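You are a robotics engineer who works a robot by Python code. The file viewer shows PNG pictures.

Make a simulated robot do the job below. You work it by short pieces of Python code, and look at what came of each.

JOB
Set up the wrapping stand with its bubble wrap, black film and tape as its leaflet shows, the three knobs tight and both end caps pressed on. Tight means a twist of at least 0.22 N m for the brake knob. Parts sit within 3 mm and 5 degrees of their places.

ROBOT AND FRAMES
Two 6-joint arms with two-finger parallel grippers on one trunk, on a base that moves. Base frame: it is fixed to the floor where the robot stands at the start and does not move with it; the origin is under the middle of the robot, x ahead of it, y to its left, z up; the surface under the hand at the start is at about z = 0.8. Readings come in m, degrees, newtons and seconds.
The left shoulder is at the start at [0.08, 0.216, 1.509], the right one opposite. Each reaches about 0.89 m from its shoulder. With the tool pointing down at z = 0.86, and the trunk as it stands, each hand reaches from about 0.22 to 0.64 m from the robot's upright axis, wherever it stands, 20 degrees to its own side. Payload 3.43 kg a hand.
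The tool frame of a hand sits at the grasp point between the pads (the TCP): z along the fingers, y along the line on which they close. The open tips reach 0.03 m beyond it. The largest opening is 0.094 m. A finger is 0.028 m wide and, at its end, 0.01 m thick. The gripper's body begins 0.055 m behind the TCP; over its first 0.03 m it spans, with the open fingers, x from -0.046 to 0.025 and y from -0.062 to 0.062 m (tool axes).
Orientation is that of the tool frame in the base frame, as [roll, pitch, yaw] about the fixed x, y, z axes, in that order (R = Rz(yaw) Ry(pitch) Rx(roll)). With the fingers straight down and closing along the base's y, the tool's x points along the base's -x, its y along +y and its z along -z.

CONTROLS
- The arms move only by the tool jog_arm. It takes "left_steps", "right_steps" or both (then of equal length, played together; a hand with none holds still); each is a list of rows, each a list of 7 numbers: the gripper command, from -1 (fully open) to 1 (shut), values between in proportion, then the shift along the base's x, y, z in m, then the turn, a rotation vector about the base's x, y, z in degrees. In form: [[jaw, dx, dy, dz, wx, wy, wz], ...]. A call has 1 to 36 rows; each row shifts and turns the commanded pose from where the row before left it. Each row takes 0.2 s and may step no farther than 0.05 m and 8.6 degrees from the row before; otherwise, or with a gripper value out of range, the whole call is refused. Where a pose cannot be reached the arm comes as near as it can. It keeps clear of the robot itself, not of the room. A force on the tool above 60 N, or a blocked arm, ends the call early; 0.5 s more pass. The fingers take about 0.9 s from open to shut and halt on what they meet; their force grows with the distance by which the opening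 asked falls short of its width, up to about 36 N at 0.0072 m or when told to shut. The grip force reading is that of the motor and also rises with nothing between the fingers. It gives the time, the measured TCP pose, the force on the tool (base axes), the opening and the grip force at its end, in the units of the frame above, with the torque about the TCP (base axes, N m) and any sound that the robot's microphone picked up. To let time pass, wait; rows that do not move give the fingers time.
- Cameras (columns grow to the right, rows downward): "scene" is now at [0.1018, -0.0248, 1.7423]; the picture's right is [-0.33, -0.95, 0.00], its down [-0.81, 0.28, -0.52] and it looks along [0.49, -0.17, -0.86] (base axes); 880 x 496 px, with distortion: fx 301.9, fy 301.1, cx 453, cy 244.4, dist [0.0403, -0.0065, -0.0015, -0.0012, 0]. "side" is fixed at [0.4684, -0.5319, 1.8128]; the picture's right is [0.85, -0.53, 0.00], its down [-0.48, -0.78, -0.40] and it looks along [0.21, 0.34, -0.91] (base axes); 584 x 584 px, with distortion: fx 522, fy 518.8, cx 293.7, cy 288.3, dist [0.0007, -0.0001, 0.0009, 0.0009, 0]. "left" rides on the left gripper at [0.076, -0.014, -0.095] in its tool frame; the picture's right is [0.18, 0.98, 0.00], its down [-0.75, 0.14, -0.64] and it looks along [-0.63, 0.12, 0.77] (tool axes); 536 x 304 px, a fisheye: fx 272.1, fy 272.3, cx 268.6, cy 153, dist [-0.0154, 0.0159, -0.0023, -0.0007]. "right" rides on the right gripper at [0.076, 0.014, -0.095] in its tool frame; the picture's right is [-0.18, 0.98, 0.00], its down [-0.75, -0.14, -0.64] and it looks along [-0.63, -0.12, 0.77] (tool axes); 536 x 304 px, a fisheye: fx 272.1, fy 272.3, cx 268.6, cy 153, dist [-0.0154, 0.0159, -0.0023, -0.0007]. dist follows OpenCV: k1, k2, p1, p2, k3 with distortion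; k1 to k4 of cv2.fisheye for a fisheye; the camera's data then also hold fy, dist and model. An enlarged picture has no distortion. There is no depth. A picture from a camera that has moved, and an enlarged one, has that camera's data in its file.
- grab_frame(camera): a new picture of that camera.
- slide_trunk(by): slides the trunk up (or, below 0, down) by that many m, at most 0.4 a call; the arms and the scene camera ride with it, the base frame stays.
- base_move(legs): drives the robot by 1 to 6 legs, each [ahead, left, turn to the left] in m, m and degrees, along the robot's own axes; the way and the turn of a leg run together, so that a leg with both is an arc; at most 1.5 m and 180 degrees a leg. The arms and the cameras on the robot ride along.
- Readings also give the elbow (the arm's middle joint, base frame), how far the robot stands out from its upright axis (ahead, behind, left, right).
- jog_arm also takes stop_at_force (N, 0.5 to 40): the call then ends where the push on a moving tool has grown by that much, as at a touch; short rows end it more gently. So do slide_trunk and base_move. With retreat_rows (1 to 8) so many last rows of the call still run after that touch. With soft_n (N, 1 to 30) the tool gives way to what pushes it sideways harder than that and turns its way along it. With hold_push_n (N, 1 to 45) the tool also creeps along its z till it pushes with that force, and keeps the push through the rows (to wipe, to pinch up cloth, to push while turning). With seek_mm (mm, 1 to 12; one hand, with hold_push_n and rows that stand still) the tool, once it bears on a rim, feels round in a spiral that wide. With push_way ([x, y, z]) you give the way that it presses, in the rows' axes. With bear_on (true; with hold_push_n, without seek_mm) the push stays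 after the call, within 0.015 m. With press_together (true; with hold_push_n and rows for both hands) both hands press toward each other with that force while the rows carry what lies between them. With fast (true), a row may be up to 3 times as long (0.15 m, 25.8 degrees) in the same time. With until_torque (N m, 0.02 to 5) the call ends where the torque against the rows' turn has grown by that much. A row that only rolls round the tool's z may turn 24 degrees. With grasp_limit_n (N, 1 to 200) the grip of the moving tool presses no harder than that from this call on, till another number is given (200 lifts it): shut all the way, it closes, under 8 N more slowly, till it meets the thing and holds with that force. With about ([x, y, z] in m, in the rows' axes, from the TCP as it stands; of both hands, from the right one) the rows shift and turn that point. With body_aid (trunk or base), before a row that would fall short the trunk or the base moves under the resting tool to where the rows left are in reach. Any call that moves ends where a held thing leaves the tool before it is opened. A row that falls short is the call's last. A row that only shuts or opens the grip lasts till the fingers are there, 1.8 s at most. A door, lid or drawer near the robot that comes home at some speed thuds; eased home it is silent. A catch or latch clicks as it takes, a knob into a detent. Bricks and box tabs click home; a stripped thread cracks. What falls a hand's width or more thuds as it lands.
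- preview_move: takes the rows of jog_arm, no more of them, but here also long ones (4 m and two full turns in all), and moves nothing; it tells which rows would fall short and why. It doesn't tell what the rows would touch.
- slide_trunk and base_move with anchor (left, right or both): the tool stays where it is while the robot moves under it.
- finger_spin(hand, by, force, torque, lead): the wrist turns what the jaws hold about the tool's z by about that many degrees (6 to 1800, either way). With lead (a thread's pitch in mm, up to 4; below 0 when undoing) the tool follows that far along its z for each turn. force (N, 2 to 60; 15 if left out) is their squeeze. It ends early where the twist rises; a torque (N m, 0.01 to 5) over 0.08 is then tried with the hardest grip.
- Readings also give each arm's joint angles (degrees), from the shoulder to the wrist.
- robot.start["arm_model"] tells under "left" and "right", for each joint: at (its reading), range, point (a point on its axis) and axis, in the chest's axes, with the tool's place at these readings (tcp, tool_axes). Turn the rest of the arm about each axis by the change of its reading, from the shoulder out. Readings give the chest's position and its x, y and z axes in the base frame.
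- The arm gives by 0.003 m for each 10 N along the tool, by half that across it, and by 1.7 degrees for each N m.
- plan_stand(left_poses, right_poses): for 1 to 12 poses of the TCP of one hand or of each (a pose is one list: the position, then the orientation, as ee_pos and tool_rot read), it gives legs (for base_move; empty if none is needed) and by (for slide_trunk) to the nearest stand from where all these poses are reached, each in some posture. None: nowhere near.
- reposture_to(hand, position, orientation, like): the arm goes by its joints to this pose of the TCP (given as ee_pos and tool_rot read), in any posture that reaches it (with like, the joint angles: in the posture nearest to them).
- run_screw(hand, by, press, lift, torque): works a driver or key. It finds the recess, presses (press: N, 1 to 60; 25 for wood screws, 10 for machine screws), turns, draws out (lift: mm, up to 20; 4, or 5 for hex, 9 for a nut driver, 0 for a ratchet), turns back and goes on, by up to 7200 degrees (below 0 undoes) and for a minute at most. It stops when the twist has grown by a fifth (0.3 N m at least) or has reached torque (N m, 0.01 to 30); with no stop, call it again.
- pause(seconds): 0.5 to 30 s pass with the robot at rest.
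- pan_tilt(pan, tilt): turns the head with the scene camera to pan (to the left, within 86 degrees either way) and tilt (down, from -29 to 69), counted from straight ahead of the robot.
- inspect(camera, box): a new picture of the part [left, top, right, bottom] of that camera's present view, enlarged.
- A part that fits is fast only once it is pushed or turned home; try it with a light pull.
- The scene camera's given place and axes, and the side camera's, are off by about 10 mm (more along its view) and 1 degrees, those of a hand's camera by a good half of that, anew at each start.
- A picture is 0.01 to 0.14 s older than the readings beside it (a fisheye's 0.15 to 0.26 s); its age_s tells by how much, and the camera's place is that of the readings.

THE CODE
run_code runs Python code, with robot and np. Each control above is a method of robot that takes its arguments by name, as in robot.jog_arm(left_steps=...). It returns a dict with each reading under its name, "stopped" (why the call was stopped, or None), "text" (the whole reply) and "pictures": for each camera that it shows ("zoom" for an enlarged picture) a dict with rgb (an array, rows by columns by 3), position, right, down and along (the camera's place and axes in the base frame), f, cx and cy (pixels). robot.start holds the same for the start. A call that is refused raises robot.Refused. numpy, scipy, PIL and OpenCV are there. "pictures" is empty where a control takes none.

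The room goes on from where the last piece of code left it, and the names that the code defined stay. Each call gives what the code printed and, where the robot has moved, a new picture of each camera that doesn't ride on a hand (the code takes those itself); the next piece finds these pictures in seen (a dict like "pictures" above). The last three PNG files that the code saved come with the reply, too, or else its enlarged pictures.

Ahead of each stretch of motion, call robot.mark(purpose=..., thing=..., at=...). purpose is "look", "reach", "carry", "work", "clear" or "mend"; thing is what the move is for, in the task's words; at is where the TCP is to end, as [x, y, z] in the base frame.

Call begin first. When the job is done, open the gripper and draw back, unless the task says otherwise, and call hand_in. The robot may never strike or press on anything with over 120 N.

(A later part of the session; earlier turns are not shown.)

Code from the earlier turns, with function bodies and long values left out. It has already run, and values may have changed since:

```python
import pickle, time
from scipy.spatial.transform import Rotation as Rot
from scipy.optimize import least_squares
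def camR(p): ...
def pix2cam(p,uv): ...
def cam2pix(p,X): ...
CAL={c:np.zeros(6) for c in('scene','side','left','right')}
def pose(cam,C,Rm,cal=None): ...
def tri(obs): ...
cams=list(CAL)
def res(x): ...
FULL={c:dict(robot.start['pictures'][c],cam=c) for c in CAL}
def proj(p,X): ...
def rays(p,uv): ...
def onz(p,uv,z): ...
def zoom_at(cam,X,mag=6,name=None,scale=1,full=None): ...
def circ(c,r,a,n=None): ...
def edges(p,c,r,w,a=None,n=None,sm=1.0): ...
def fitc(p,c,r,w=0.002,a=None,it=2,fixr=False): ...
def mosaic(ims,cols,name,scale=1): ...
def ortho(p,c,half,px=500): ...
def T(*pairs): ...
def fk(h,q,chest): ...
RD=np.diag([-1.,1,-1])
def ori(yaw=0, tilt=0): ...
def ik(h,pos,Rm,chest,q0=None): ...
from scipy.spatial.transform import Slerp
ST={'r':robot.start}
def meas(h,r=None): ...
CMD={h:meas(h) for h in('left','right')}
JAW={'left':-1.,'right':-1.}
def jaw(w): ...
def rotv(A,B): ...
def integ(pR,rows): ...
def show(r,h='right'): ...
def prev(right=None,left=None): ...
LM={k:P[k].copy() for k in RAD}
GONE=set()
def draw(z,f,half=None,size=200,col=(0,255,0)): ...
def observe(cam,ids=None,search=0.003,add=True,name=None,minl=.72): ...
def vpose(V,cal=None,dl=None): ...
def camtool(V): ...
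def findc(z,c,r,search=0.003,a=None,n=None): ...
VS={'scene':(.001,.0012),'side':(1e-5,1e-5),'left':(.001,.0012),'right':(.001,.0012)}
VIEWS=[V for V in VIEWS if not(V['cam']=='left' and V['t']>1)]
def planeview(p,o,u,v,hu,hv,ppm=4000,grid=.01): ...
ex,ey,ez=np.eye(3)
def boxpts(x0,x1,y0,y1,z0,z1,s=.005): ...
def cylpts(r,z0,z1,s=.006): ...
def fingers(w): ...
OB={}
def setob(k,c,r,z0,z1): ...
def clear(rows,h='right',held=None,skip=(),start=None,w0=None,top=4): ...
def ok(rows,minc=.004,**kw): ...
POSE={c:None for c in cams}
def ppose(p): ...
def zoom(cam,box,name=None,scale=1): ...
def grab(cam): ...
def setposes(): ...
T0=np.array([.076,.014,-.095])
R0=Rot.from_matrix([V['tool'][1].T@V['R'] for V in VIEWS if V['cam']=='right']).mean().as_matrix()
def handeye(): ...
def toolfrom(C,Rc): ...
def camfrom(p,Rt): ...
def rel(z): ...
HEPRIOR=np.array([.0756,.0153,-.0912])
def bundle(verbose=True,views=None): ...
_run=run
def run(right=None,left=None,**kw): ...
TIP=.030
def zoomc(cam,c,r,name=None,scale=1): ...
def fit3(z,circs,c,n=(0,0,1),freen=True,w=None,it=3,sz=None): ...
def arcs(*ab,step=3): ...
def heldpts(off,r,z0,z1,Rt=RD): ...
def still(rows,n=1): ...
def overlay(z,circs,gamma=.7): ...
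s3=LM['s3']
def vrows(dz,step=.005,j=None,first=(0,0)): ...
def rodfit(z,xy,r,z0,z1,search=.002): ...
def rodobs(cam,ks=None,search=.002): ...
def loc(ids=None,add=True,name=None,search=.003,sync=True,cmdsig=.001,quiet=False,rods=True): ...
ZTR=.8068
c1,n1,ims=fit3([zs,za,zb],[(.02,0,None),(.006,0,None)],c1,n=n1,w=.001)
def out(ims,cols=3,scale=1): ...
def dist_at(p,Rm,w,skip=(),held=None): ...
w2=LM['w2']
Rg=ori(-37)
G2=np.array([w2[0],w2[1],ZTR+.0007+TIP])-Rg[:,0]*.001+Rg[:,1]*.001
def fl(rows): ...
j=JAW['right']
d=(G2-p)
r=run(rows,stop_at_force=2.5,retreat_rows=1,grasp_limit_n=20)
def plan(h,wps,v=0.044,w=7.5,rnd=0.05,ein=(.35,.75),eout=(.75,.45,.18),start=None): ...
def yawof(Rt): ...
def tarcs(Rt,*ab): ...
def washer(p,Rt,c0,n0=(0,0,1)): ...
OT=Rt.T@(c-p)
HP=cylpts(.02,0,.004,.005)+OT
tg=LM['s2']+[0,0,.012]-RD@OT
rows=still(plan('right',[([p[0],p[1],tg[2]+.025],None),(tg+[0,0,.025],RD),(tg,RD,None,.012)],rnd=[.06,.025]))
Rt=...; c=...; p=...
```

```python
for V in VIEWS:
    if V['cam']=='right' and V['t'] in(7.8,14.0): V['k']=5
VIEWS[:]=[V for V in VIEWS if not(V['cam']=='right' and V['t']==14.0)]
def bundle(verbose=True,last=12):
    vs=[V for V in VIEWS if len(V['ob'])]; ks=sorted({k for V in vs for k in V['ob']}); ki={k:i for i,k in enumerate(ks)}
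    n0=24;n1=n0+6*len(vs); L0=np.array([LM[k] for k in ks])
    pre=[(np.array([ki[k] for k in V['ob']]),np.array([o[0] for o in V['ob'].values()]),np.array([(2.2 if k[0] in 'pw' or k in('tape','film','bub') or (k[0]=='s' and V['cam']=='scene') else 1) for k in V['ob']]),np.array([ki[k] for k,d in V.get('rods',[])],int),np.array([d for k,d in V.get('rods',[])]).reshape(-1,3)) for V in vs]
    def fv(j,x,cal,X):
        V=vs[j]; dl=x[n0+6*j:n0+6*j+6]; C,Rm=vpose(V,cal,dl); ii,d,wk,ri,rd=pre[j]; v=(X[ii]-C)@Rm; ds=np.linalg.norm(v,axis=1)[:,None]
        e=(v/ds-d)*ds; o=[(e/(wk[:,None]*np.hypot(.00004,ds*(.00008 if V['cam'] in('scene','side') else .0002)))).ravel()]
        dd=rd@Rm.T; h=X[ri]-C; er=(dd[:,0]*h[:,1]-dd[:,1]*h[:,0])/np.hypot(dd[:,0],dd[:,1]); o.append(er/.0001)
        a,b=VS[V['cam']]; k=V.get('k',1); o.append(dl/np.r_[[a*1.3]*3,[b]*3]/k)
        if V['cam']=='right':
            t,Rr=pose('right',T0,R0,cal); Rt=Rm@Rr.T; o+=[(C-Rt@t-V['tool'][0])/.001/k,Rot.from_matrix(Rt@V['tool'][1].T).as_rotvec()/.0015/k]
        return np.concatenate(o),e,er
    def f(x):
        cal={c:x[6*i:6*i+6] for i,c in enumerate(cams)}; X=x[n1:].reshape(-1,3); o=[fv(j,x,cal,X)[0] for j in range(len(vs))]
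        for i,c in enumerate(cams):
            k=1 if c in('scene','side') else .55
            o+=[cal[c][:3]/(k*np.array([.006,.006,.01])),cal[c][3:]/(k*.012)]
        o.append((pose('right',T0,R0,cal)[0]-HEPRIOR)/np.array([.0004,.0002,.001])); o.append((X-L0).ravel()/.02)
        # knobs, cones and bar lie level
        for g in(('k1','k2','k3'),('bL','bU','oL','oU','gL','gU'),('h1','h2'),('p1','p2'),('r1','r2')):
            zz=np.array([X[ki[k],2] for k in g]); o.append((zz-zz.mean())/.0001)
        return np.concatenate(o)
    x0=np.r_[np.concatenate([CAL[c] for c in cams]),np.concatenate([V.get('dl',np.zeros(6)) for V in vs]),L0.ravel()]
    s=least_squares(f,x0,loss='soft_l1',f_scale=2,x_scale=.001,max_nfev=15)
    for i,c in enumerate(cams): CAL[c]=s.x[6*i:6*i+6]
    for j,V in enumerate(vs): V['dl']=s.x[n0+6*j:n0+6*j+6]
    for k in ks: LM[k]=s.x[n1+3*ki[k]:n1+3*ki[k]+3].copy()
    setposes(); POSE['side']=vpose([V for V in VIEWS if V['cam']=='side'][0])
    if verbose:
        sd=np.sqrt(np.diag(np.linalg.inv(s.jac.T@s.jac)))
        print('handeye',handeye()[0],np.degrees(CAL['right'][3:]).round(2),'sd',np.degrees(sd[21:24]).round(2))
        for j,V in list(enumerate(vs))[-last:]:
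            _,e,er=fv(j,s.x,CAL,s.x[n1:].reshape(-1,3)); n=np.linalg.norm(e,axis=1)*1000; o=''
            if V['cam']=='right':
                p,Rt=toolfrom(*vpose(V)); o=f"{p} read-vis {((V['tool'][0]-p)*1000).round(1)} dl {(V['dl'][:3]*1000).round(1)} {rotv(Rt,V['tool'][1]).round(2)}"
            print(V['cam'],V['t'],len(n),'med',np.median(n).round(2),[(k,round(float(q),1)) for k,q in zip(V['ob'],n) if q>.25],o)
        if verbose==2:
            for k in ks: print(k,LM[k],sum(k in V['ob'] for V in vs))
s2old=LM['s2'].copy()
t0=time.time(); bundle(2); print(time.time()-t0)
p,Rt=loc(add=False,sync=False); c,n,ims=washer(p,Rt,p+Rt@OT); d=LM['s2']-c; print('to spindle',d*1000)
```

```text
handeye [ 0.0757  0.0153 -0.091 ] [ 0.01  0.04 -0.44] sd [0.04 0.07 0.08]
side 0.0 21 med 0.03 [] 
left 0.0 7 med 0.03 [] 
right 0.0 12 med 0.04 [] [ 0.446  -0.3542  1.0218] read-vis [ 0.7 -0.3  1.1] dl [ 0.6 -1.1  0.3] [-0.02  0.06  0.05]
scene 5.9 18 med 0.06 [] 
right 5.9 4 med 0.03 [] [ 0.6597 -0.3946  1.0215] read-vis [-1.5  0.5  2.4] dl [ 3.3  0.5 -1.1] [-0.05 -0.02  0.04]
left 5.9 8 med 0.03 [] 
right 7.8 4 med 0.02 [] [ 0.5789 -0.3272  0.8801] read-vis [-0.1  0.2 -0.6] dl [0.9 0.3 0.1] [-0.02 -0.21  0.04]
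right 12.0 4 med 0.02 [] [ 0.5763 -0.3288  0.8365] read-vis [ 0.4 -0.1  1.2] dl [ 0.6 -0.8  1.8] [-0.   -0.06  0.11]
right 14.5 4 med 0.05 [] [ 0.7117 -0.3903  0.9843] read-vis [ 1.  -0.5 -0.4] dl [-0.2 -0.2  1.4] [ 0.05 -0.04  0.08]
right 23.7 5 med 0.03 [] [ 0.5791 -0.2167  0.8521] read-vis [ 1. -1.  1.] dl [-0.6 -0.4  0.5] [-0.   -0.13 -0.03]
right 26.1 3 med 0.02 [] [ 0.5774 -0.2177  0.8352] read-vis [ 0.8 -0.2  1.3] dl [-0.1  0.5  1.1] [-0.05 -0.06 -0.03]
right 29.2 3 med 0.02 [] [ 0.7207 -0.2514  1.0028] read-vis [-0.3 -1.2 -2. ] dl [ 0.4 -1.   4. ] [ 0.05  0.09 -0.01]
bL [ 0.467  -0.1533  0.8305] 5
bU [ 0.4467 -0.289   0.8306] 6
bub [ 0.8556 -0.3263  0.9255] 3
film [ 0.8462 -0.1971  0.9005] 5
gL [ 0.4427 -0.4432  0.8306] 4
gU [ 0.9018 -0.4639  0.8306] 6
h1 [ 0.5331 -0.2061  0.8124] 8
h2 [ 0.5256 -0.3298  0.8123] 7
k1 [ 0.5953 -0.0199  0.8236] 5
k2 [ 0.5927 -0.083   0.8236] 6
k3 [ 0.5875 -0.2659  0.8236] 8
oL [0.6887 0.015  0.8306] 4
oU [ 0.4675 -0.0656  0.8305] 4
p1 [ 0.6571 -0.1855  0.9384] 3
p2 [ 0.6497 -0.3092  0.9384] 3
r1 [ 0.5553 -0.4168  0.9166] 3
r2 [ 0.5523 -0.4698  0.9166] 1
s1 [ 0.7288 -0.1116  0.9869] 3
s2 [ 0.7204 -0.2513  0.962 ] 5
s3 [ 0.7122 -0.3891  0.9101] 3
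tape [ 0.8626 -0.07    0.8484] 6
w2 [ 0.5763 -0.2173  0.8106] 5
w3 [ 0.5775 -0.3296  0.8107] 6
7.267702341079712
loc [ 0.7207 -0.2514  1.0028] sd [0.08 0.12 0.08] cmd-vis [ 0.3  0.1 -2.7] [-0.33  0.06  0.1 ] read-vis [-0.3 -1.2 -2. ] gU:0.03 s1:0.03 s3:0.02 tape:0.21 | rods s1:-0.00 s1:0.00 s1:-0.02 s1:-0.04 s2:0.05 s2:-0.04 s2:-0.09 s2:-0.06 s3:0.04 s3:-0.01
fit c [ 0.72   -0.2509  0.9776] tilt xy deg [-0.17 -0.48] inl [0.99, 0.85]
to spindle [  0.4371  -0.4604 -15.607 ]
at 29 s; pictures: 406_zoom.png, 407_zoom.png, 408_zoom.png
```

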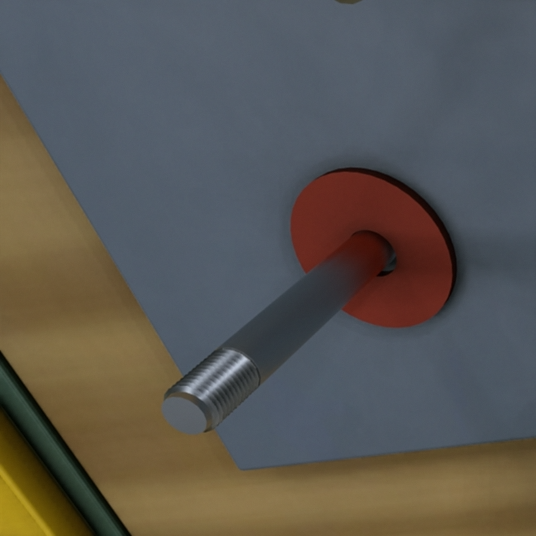

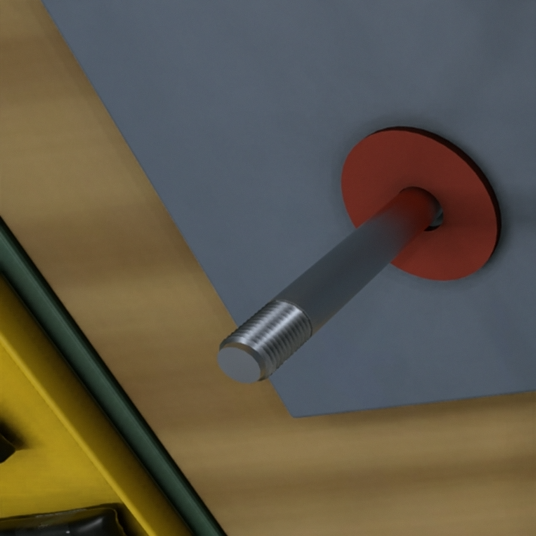

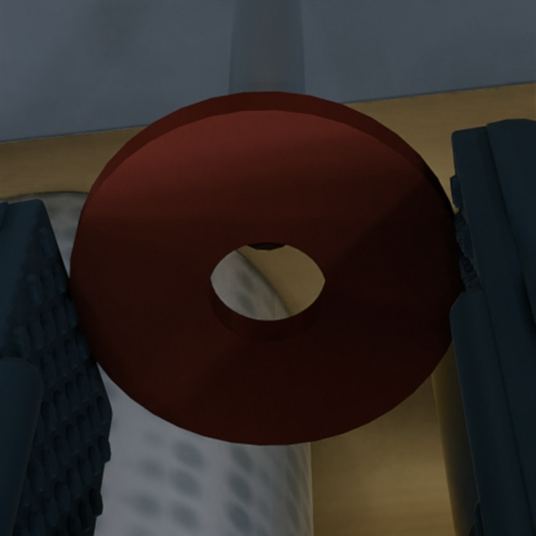

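```python
TIP=.029
def vto(z,step=.005,first=(0,0),slow=None):
    z0=CMD['right'][0][2]
    if slow is None: return vrows(z-z0,step,first=first)
    return vrows(slow[0]-z0,step,first=first)+vrows(slow[1]-slow[0],.003)+vrows(z-slow[1],step)
zc0=CMD['right'][0][2]
r=run(vto(LM['s2'][2]+.002-.055,first=d[:2]*.8,slow=(zc0-.006,zc0-.015)),stop_at_force=3)
if r['stopped'] is None:
    p,Rt=loc(add=False,sync=False); print('washer - spindle',(p+Rt@OT-LM['s2'])*1000)
out([zoom('right',[200,30,340,170])['rgb'],zoom_at('left',[*LM['s2'][:2],.9])['rgb'][::-1,::-1]])
```

```text
t=33.9 right pos=[ 0.7233 -0.2519  0.9083] err=[ 1.9586 -0.2891 -0.6825] rerr=[ 0.4 -0.1 -0.1] F=[0.4, -0.3, -0.1] T=[0.0, -0.01, -0.03] w=0.039 g=17.4 chestz=1.5083 stop=None
    ["right joints allow a turn about the tool's z of: [170.0, -170.0]"]
loc [ 0.7211 -0.2515  0.9107] sd [0.07 0.11 0.14] cmd-vis [ 0.2 -0.1 -1.7] [-0.36  0.12  0.1 ] read-vis [ 2.2 -0.4 -2.4] gU:0.03 s3:0.03 tape:0.12 | rods s1:0.03 s1:-0.03 s1:-0.09 s2:0.05 s2:0.04 s3:0.01 s3:-0.02 p2:-0.11 p2:-0.07
washer - spindle [  0.1903   0.3629 -76.4931]
at 34 s; pictures: scene, side, o13.png
```

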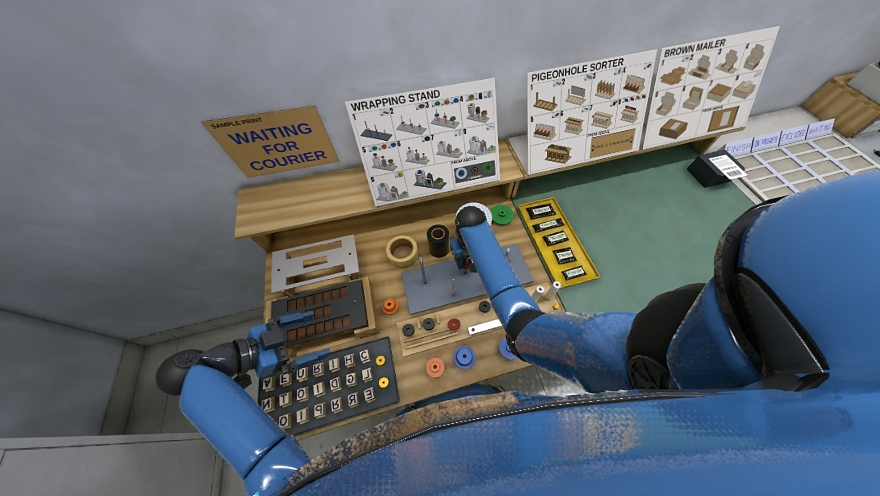

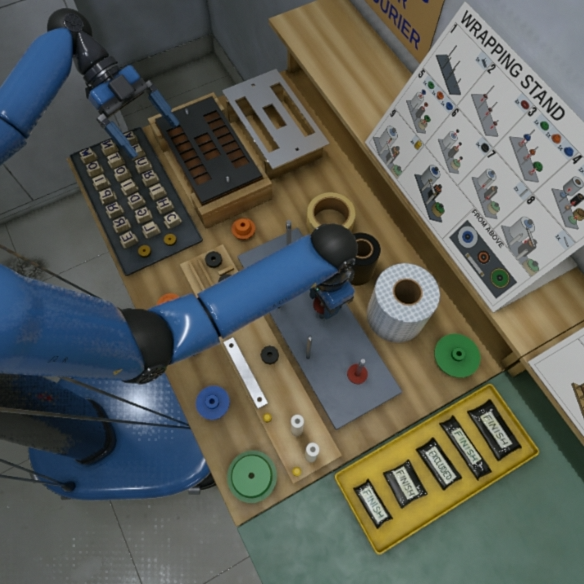

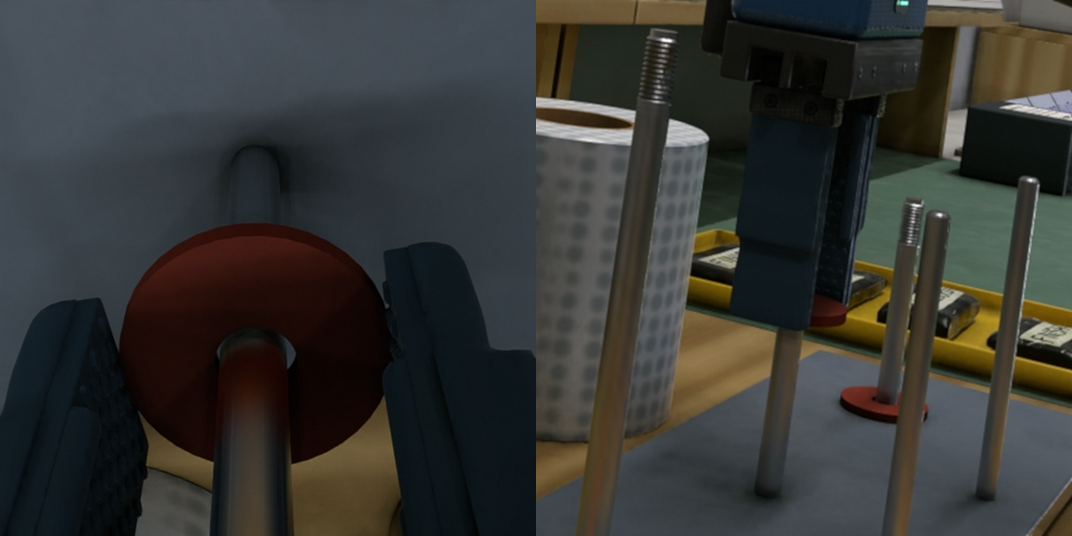

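```python
CMD['right']=(CMD['right'][0]+[-.0002,.0001,.001],Rot.from_rotvec(np.radians([.3,-.08,-.08])).as_matrix()@CMD['right'][1])
w1c=c1+(LM['w2']-w2)*0+[0,-.0006,0]
Rg=ori(-3,-18.8); print(Rg[:,2],n1)
G1=w1c+n1*(TIP-.0036)+Rg[:,0]*.002
print(dist_at(G1,Rg,.05,skip=('w1',)))
pc=CMD['right'][0]; j=jaw(.050)
H1=G1+n1*.018
rows=still(plan('right',[([pc[0],pc[1],1.015],RD,j),([.60,G1[1],1.015],ori(-3,-8)),(G1+n1*.07,Rg),(H1,Rg,None,.03)],rnd=[.04,.04,.03]),2)
if ok(rows,w0=.05,skip=('w1',)):
    robot.mark(purpose='clear',thing='washer',at=[pc[0],pc[1],1.0])
    run([[j,0.,0,0,0,0,0]])
    robot.mark(purpose='reach',thing='washer',at=G1.tolist())
    run(rows)
    p,Rt=loc(sync=False)
    c,n,ims=washer(p,Rt,w1c,n1); print('in tool',Rt.T@(c-p)*1000,Rt.T@n)
    out(ims+[FULL['right']['rgb'],zoom_at('left',w1c+[0,0,.02])['rgb'][::-1,::-1]])
```

```text
[-0.3218  0.0169 -0.9466] [ 0.3215 -0.0171  0.9468]
[('rail1', np.float64(-0.3)), ('rail3', np.float64(5.3)), ('p1', np.float64(6.4))]
14 rows; clearance mm: [('p1', -1, 10), ('s2', 7, 0), ('rail3', 12, 12), ('rail1', 17, 12)]
preview: every row is in reach
at 34 s; pictures: scene, side
```

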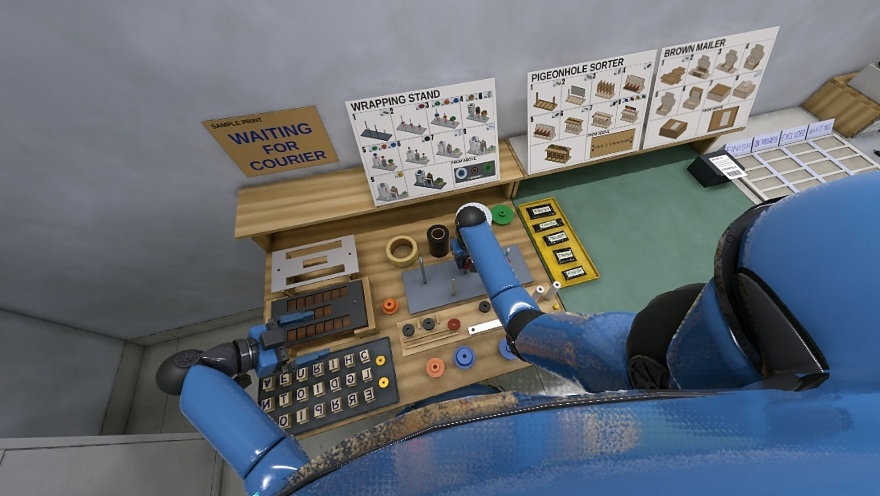

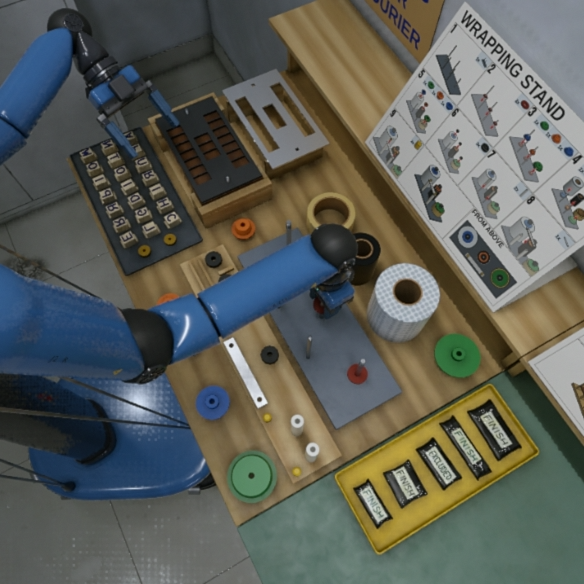

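```python
Rg=ori(-3,-15); a=-Rg[:,2]
G1=w1c+a*(TIP-.0036)+Rg[:,0]*.001
print(dist_at(G1,Rg,.05,skip=('w1',)))
H1=G1+[0,0,.018]
rows=still(plan('right',[([pc[0],pc[1],1.015],RD,j),([G1[0],G1[1],1.015],ori(-3,-10)),(G1+[0,0,.06],Rg),(H1,Rg,None,.03)],rnd=[.04,.05,.0]),2)
if ok(rows,w0=.05,skip=('w1',)):
    robot.mark(purpose='clear',thing='washer',at=[pc[0],pc[1],1.0])
    run([[j,0.,0,0,0,0,0]])
    robot.mark(purpose='reach',thing='washer',at=G1.tolist())
    run(rows)
    p,Rt=loc(sync=False)
    c,n,ims=washer(p,Rt,w1c,n1); print('in tool',Rt.T@(c-p)*1000,Rt.T@n)
    out(ims+[FULL['right']['rgb'],zoom_at('left',w1c+[0,0,.02])['rgb'][::-1,::-1]])
```

```text
[('rail1', np.float64(-0.8)), ('rail3', np.float64(5.0)), ('bar', np.float64(6.9))]
15 rows; clearance mm: [('s2', 7, 0), ('p1', 12, 12), ('rail3', 13, 13), ('rail1', 16, 13)]
preview: right hand would fall short: row 7 (row 7: joint 5 at its end (1 is at the shoulder); short by 0.031 m and 2.0 degrees; another posture of the arm reaches the last pose; with body_aid the robot looks for a place from which the rows are in reach)
at 34 s; pictures: scene, side
```

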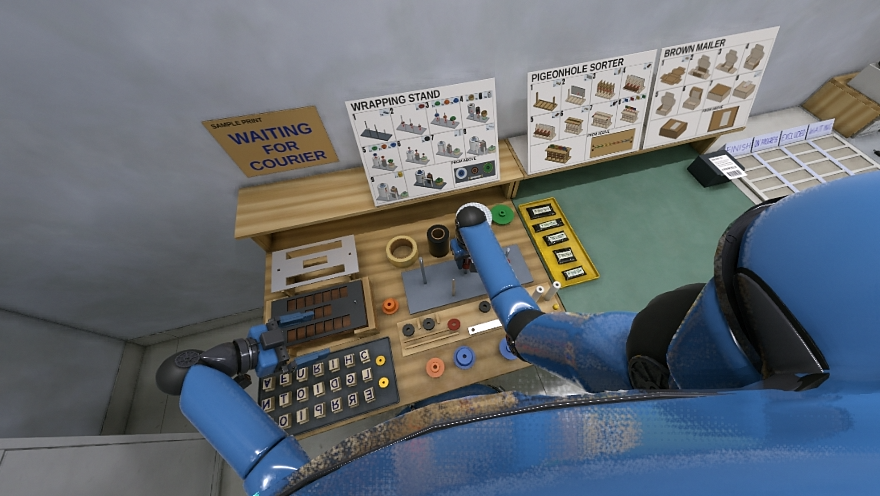

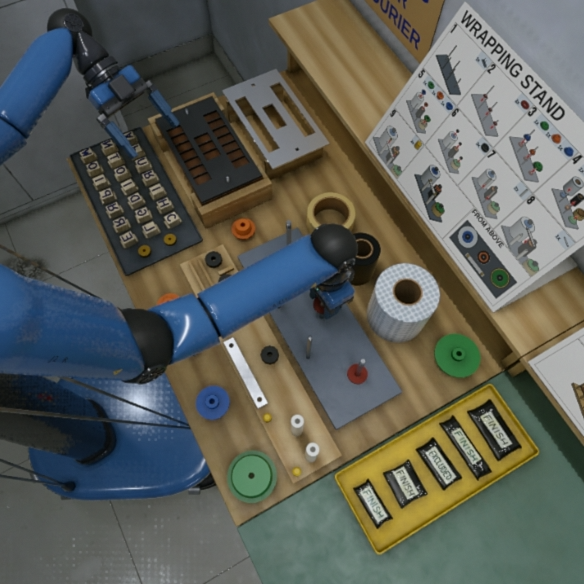

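```python
rows=still(plan('right',[([pc[0],pc[1],1.012],RD,j),([G1[0],G1[1],1.0],ori(-3,0)),(G1+[0,0,.05],Rg),(H1,Rg,None,.03)],rnd=[.04,.05,.0]),2)
if ok(rows,w0=.05,skip=('w1',)):
    robot.mark(purpose='clear',thing='washer',at=[pc[0],pc[1],1.0])
    run([[j,0.,0,0,0,0,0]])
    robot.mark(purpose='reach',thing='washer',at=G1.tolist())
    run(rows)
    p,Rt=loc(sync=False)
    c,n,ims=washer(p,Rt,w1c,n1); print('in tool',Rt.T@(c-p)*1000,Rt.T@n)
    out(ims+[FULL['right']['rgb'],zoom_at('left',w1c+[0,0,.02])['rgb'][::-1,::-1]])
```

```text
14 rows; clearance mm: [('s2', 7, 0), ('p1', 12, 11), ('rail3', 13, 12), ('rail1', 16, 12)]
preview: every row is in reach
t=34.6 right pos=[ 0.7236 -0.2519  0.9085] err=[ 2.4586 -0.3891 -1.4825] rerr=[ 0.1 -0.  -0. ] F=[-0.2, 0.6, 1.0] T=[0.01, -0.02, 0.01] w=0.05 g=0.0 chestz=1.5083 stop=None
    ["right joints allow a turn about the tool's z of: [170.0, -170.0]"]
t=37.5 right pos=[ 0.5732 -0.1572  0.8589] err=[-0.0194 -1.022  -0.6982] rerr=[ 0.2 -0.1  0.2] F=[-0.4, 0.3, 0.2] T=[0.01, 0.01, -0.03] w=0.05 g=0.0 chestz=1.5083 stop=None
    ["right joints allow a turn about the tool's z of: [150.0, -190.0]"]
loc [ 0.5723 -0.1566  0.8575] sd [0.05 0.08 0.06] cmd-vis [0.9 0.4 2.1] [-0.21  0.1  -0.11] read-vis [ 0.9 -0.6  1.4] k1:0.08 k2:0.07 k3:0.06 oL:0.16 h1:0.02 h2:0.06 | rods 
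fit c [ 0.5682 -0.1562  0.8162] tilt xy deg [18.49 -1.03] inl [0.97, 1.0]
in tool [-6.6622 -0.0161 40.898 ] [-0.0687  0.0018 -0.9976]
at 38 s; pictures: scene, side, o14.png
```

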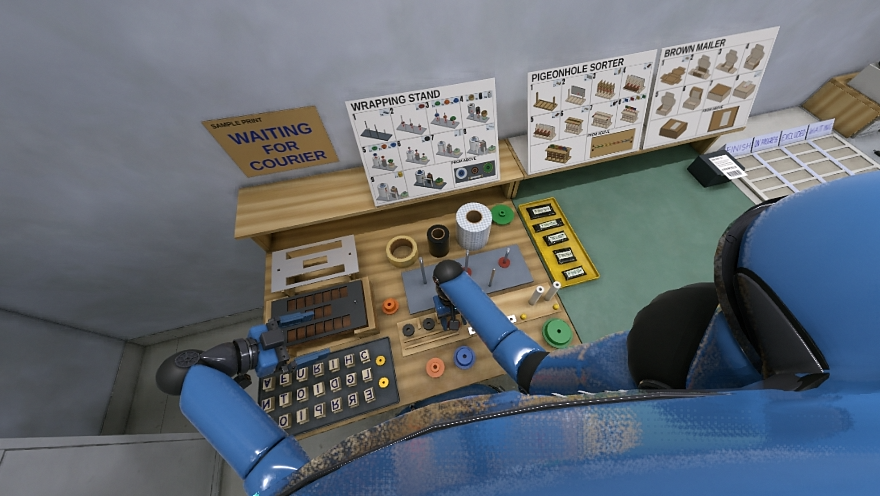

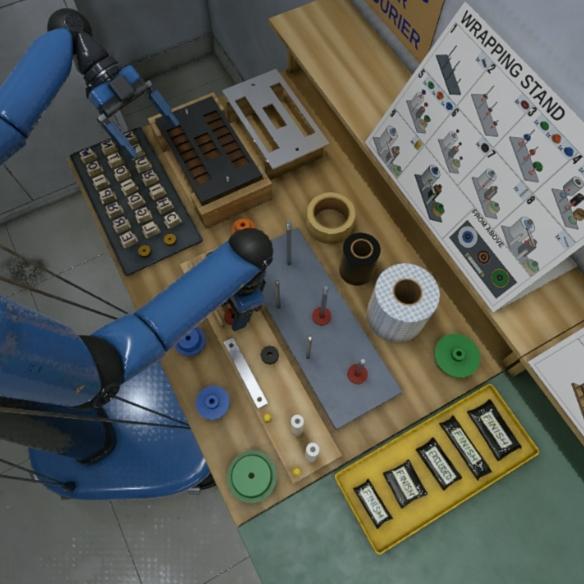

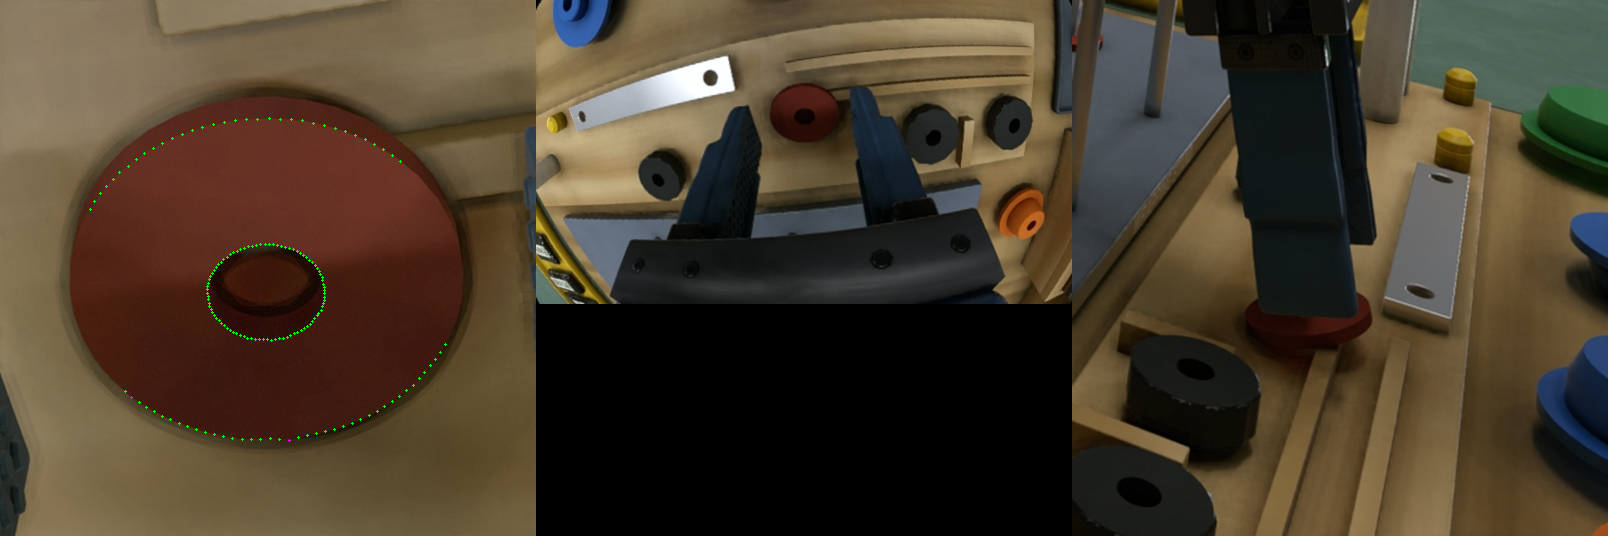

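```python
CMD['right']=(p+[.0003,.0001,.0005],CMD['right'][1])
j=JAW['right']
rows=fl([[j,.0007,0,-.011,0,0,0],[j,0,0,-.0028,0,0,0],[j,0,0,-.0014,0,0,0],[j,0,0,-.001,0,0,0],[j,0,0,-.0006,0,0,0],[1,0,0,.0002,0,0,0]])
r=run(rows,stop_at_force=2.5,retreat_rows=1,grasp_limit_n=20)
p,Rt=loc()
c,n,ims=washer(p,Rt,c,n); OT=Rt.T@(c-p); NT=Rt.T@n; print('in tool',OT*1000,NT)
out(ims+[zoom_at('left',w1c+[0,0,.02])['rgb'][::-1,::-1]])
```

```text
t=40.0 right pos=[ 0.5753 -0.1587  0.8427] err=[ 2.0271 -2.2492  1.319 ] rerr=[-0.1  0.   0.2] F=[0.8, 0.8, 0.7] T=[0.02, 0.01, 0.01] w=0.0379 g=18.5 chestz=1.5083 stop=None
    ["right joints allow a turn about the tool's z of: [150.0, -190.0]"]
loc [ 0.5729 -0.1569  0.8416] sd [0.05 0.07 0.06] cmd-vis [ 0.4  0.5 -0.2] [ 0.08 -0.05 -0.06] read-vis [ 2.4 -1.8  1.1] k1:0.08 k2:0.07 k3:0.10 oL:0.15 h1:0.01 h2:0.07 | rods 
fit c [ 0.5684 -0.1565  0.8165] tilt xy deg [18.55 -0.69] inl [0.85, 0.96]
in tool [-2.2004  0.2552 25.4013] [-0.0673  0.0032 -0.9977]
at 40 s; pictures: scene, side, o15.png
```

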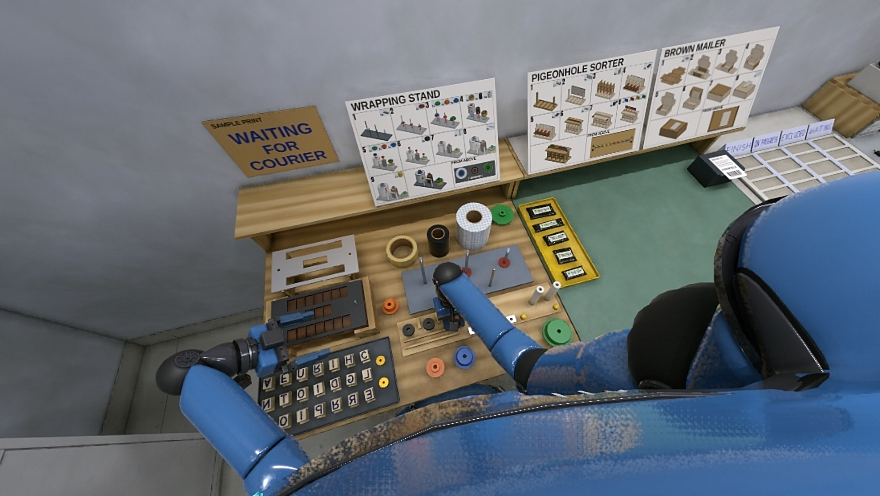

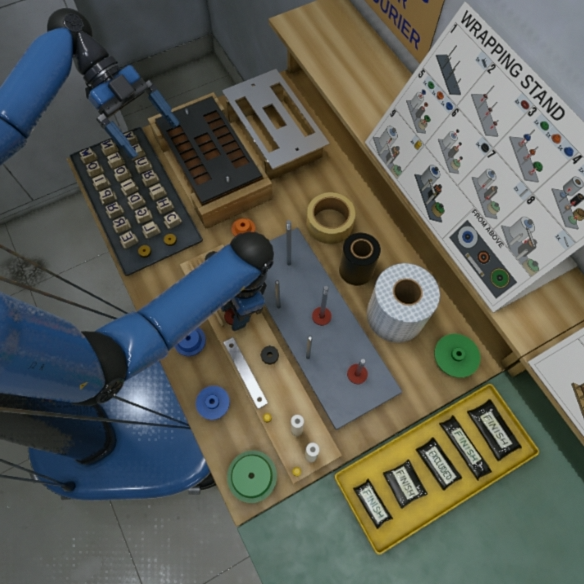

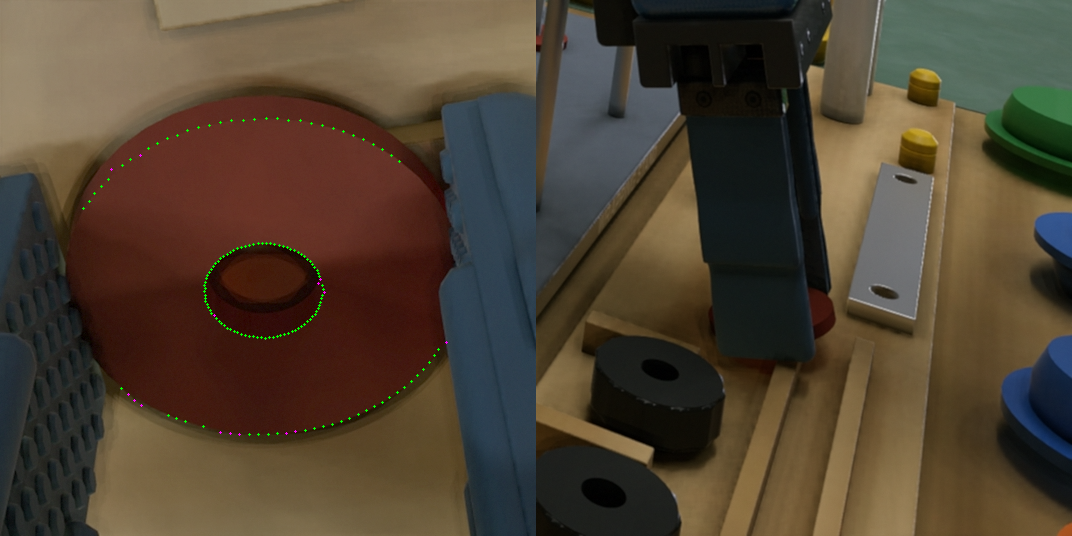

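```python
OB.pop('w1'); 
def level(Rt,NT):
    n=Rt@NT; ax=np.cross(n,ez); return Rot.from_rotvec(ax/np.linalg.norm(ax)*np.arcsin(np.linalg.norm(ax))).as_matrix()@Rt
Rp=level(ori(0,3.8),NT)
HP=cylpts(.02,0,.004,.005)+OT
tg=LM['s1']+[0,0,.012]-Rp@OT
rows=still(plan('right',[([p[0],p[1],.93],ori(-2,-6)),([p[0]+.02,p[1],tg[2]+.022],Rp),(tg+[0,0,.022],Rp),(tg,Rp,None,.012)],rnd=[.03,.06,.022]),2)
if ok(rows,held=HP,minc=.003,skip=('rail1',)) :
    robot.mark(purpose='carry',thing='washer',at=(LM['s1']+[0,0,-.052]).tolist())
    run(rows)
    p,Rt=loc(sync=False)
    c,n,ims=washer(p,Rt,p+Rt@OT); d=LM['s1']-c; print('offset tool',Rt.T@(c-p)*1000,'to spindle',d*1000)
    out(ims+[FULL['right']['rgb'],zoom_at('left',LM['s1']+[0,0,.02])['rgb'][::-1,::-1]])
```

```text
14 rows; clearance mm: [('rail2', 10, 0), ('rail3', 12, 0), ('bar', 12, 0), ('p1', 13, 0)]
preview: every row is in reach
t=42.8 right pos=[ 0.7272 -0.112   1.0245] err=[ 2.3386 -0.0517  0.4536] rerr=[ 0.2 -0.2  0. ] F=[0.0, 0.8, -0.5] T=[-0.01, -0.01, -0.01] w=0.0379 g=18.0 chestz=1.5083 stop=None
    ["right joints allow a turn about the tool's z of: [150.0, -190.0]"]
loc [ 0.7264 -0.1118  1.0237] sd [0.16 0.11 0.16] cmd-vis [-1.5 -0.2  0.4] [-0.23  0.22  0.03] read-vis [ 0.8 -0.2  0.8] gU:0.63 s2:0.07 s3:0.20 bub:0.43 | rods s1:-0.03 s1:-0.05 s1:0.03 s1:0.02 s1:0.02 s2:0.18 s2:0.12 s2:0.13 s2:0.02 s3:0.09 s3:0.06 p2:0.08 p2:0.01
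fit c [ 0.7304 -0.1114  0.9984] tilt xy deg [-0.16 -0.26] inl [0.95, 0.9]
offset tool [-2.2222  0.2389 25.497 ] to spindle [ -1.6213  -0.2403 -11.5335]
at 43 s; pictures: scene, side, o16.png
```

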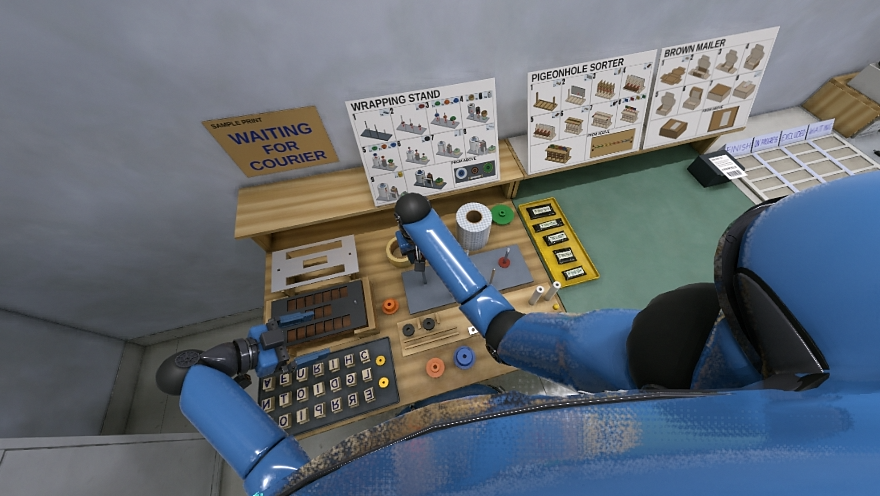

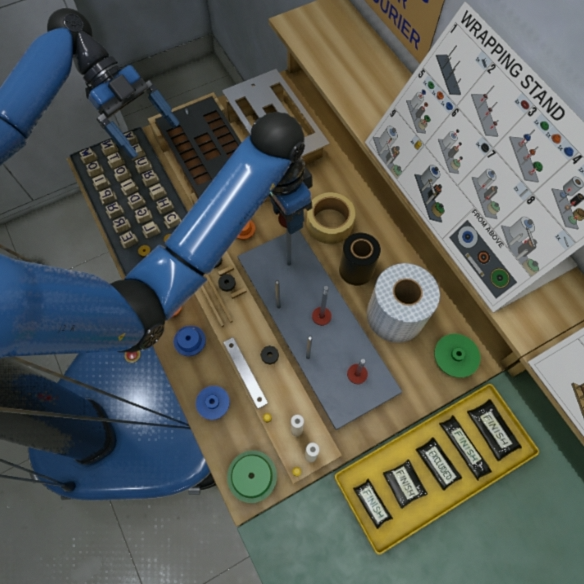

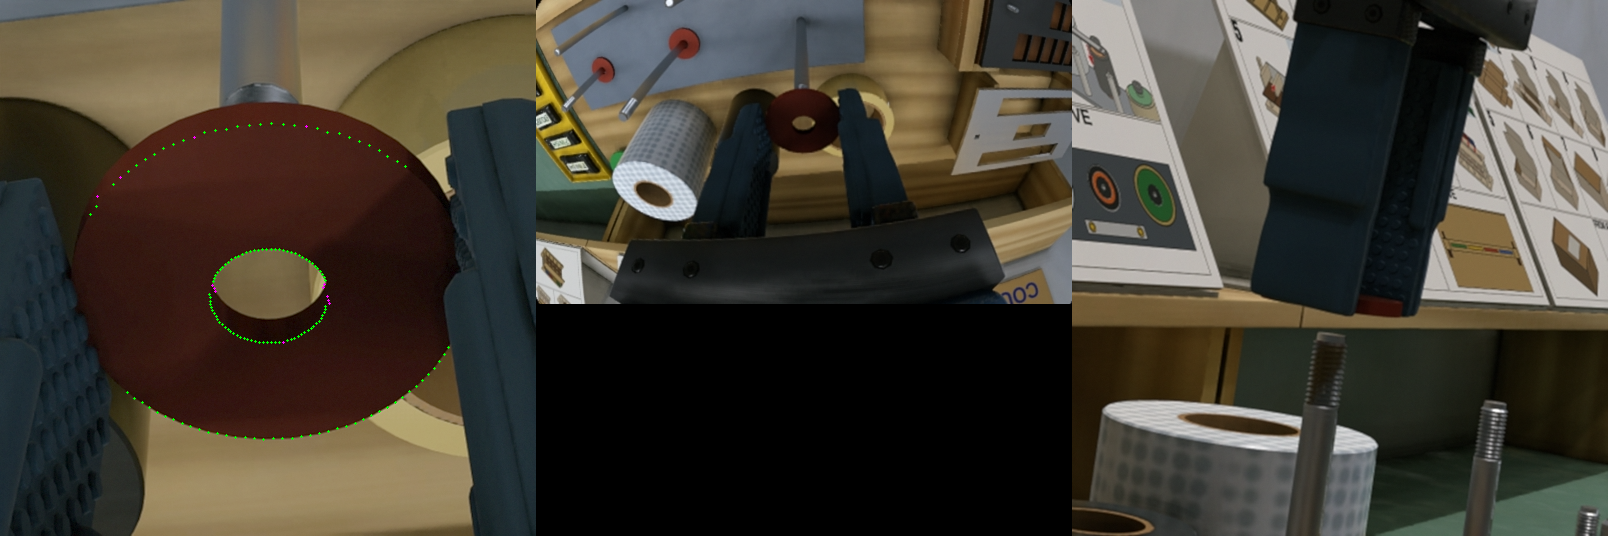

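```python
CMD['right']=(p.copy(),CMD['right'][1])
zc0=p[2]
r=run(still(vto(LM['s1'][2]+.0025-.055,first=d[:2]*.9,slow=(zc0-.004,zc0-.013))),stop_at_force=3)
p,Rt=loc(sync=False); print('washer - spindle',(p+Rt@OT-LM['s1'])*1000)
out([zoom('right',[200,30,340,170])['rgb'],zoom_at('left',[*LM['s1'][:2],.91])['rgb'][::-1,::-1]])
```

```text
t=44.9 right pos=[ 0.7224 -0.113   1.0016] err=[-2.4981 -0.9904 67.2482] rerr=[ 0.2 -0.2  0. ] F=[0.2, 0.0, -0.6] T=[-0.01, 0.02, 0.0] w=0.0379 g=18.3 chestz=1.5083 stop=stopped in row 8 (right hand): the force on the tool changed by as much as was asked; the commanded pose now lies on the row's line, as far along as the tool got
    ["right joints allow a turn about the tool's z of: [150.0, -190.0]", "stopped in row 8 (right hand): the force on the tool changed by as much as was asked; the commanded pose now lies on the row's line, as far along as the tool got"]
loc [ 0.7205 -0.1117  0.9688] sd [0.64 0.17 0.5 ] cmd-vis [  4.4  -0.3 -34.4] [-0.17  0.19  0.17] read-vis [ 1.9 -1.3 32.8] gU:0.08 | rods s1:0.05 s1:0.06 s1:0.03
washer - spindle [ -4.2846   0.2667 -43.2761]
at 45 s; pictures: scene, side, o17.png
```

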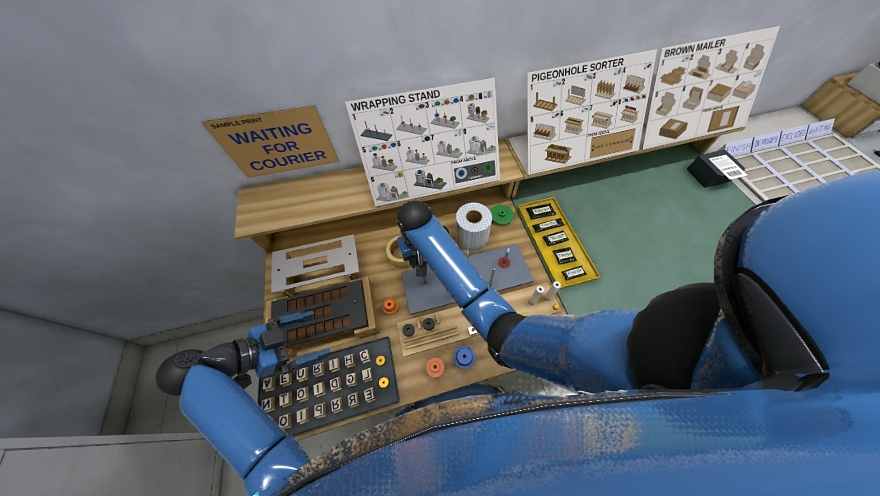

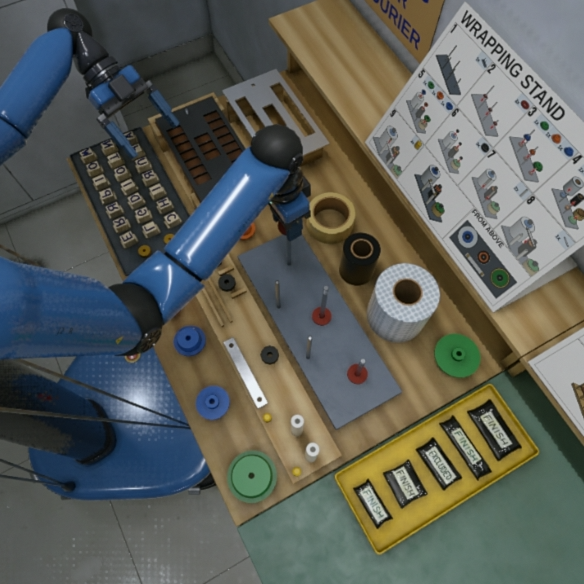

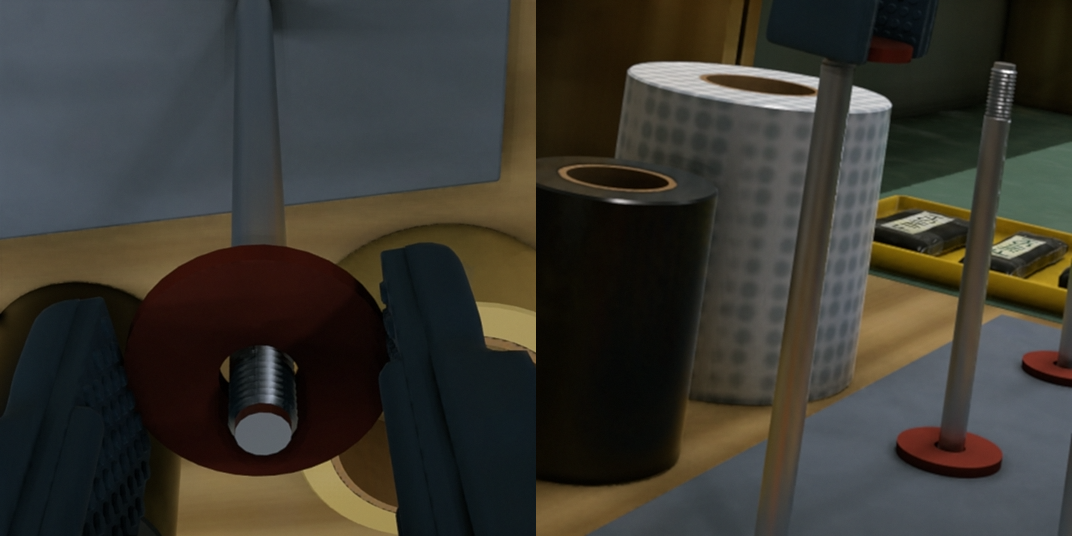

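```python
def run(right=None,left=None,**kw):
    POSE['right']=None; r=_run(right,left,**kw)
    if r['stopped'] or 'hold_push_n' in kw or 'soft_n' in kw:
        CMD['right']=(meas('right')[0]-[.0005,-.0007,0],meas('right')[1] if any(abs(x)>.3 for q in right for x in q[4:]) or 'soft_n' in kw else CMD['right'][1]); ST['unsure']=True
    return r
CMD['right']=(meas('right')[0],CMD['right'][1])
p,Rt=loc(sync=False,cmdsig=None,search=.005,name='a5.png'); 
c,n,ims=washer(p,Rt,p+Rt@OT); print('offset tool',Rt.T@(c-p)*1000,'to spindle',(LM['s1']-c)*1000)
```

```text
loc [ 0.724  -0.1124  1.0005] sd [0.17 0.07 0.19] cmd-vis [-1.6 -0.6  1.1] [-0.24  0.22 -0.  ] read-vis [-1.6 -0.6  1.1] gU:1.29 s1:0.04 s3:0.22 bub:0.53 | rods s1:-0.12 s1:-0.05 s1:-0.01 s1:-0.06 s2:0.24 s2:0.20 s2:0.09 s2:0.05 s3:0.02 s3:-0.05 p2:0.08 p2:0.02 p2:-0.04 p2:-0.17
fit c [ 0.7279 -0.1119  0.9754] tilt xy deg [-0.52 -0.28] inl [0.93, 0.58]
offset tool [-2.1268  0.2521 25.3638] to spindle [ 0.889   0.31   11.4816]
at 45 s; pictures: a5.png, ra5.png
```

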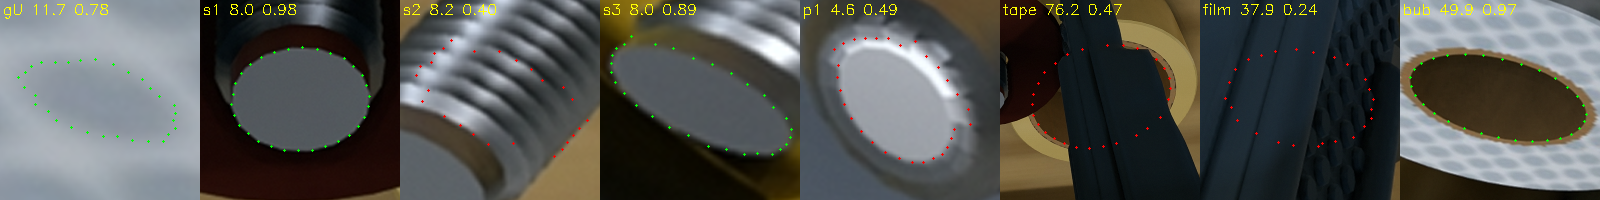

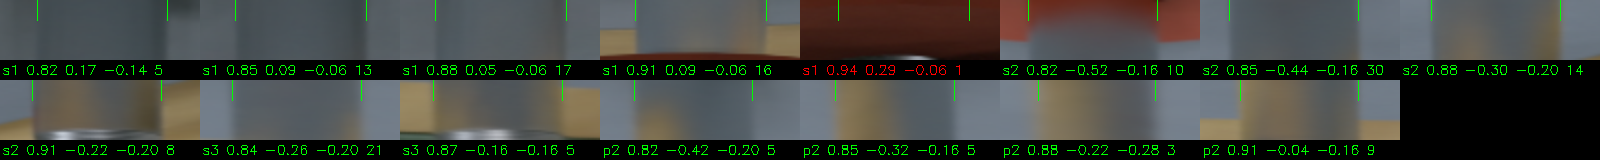

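```python
for V in VIEWS:
    if V['cam']=='right' and V['t']>42: V['ob'].pop('gU',None)
def occluded(cam,k,X):
    C,Rm=ppose(FULL[cam]); t=np.linspace(.02,.97,120)[:,None]; Q=C+t*(X-C)
    for o,cs in OB.items():
        if o==k: continue
        for c,rad,z0,z1 in cs:
            if np.any((np.hypot(Q[:,0]-c[0],Q[:,1]-c[1])<rad)&(Q[:,2]>z0)&(Q[:,2]<z1)&(np.linalg.norm(Q-X,axis=1)>.008)): return True
    if cam=='right':
        p,Rt=toolfrom(C,Rm); q=(Q-p)@Rt; w=ST['r']['right_grip_width']/2; ay=np.abs(q[:,1])
        if np.any((np.abs(q[:,0])<.015)&(ay>w)&(ay<w+.015)&(q[:,2]<.03)&(q[:,2]>-.06)): return True
        if np.any((q[:,0]<.025)&(q[:,0]>-.046)&(ay<.053)&(q[:,2]<-.055)): return True
    return False
_observe=observe
def observe(cam,ids=None,**kw):
    grab(cam); ids=[k for k in (ids or LM) if k not in GONE and not occluded(cam,k,LM[k])]
    return _observe(cam,ids or ['s1'],**kw)
CMD['right']=(p.copy(),CMD['right'][1])
r=run(still(vto(LM['s1'][2]+.0025-.055,first=(.0005,.0002))),stop_at_force=8,soft_n=2)
print(r['text'].split('\n')[-3:])
p,Rt=loc(sync=False,cmdsig=None); print('washer - spindle',(p+Rt@OT-LM['s1'])*1000)
out([zoom('right',[200,30,340,170])['rgb'],zoom_at('left',[*LM['s1'][:2],.91])['rgb'][::-1,::-1]])
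```

```text
t=48.1 right pos=[ 0.7259 -0.1121  0.9353] err=[1.4462 0.0602 0.9482] rerr=[ 0.2 -0.2  0. ] F=[-0.3, -0.2, -0.7] T=[0.05, 0.0, -0.03] w=0.0379 g=17.9 chestz=1.5083 stop=None
    ["right joints allow a turn about the tool's z of: [150.0, -190.0]"]
['chest position: [0.2138, -0.0402, 1.5083]', 'chest axes: [[1.0, -0.0018, -0.0002], [0.0018, 1.0, 0.0], [0.0002, 0.0, 1.0]]', 'head pan, tilt: [-19.0, 59.0]']
loc [ 0.7241 -0.1123  0.9368] sd [0.14 0.1  0.14] cmd-vis [ 1.3  0.9 -1.5] [-0.    0.    0.08] read-vis [ 1.8  0.2 -1.5] s2:0.02 | rods s1:0.00 s1:-0.00 s1:-0.23 s1:0.05 s1:0.08 s2:0.09 s2:0.02 s2:0.05 s2:0.07 s3:-0.08 p1:-0.09 p1:-0.12 p2:-0.01
washer - spindle [ -0.6688  -0.2538 -75.2502]
at 48 s; pictures: scene, side, o18.png
```

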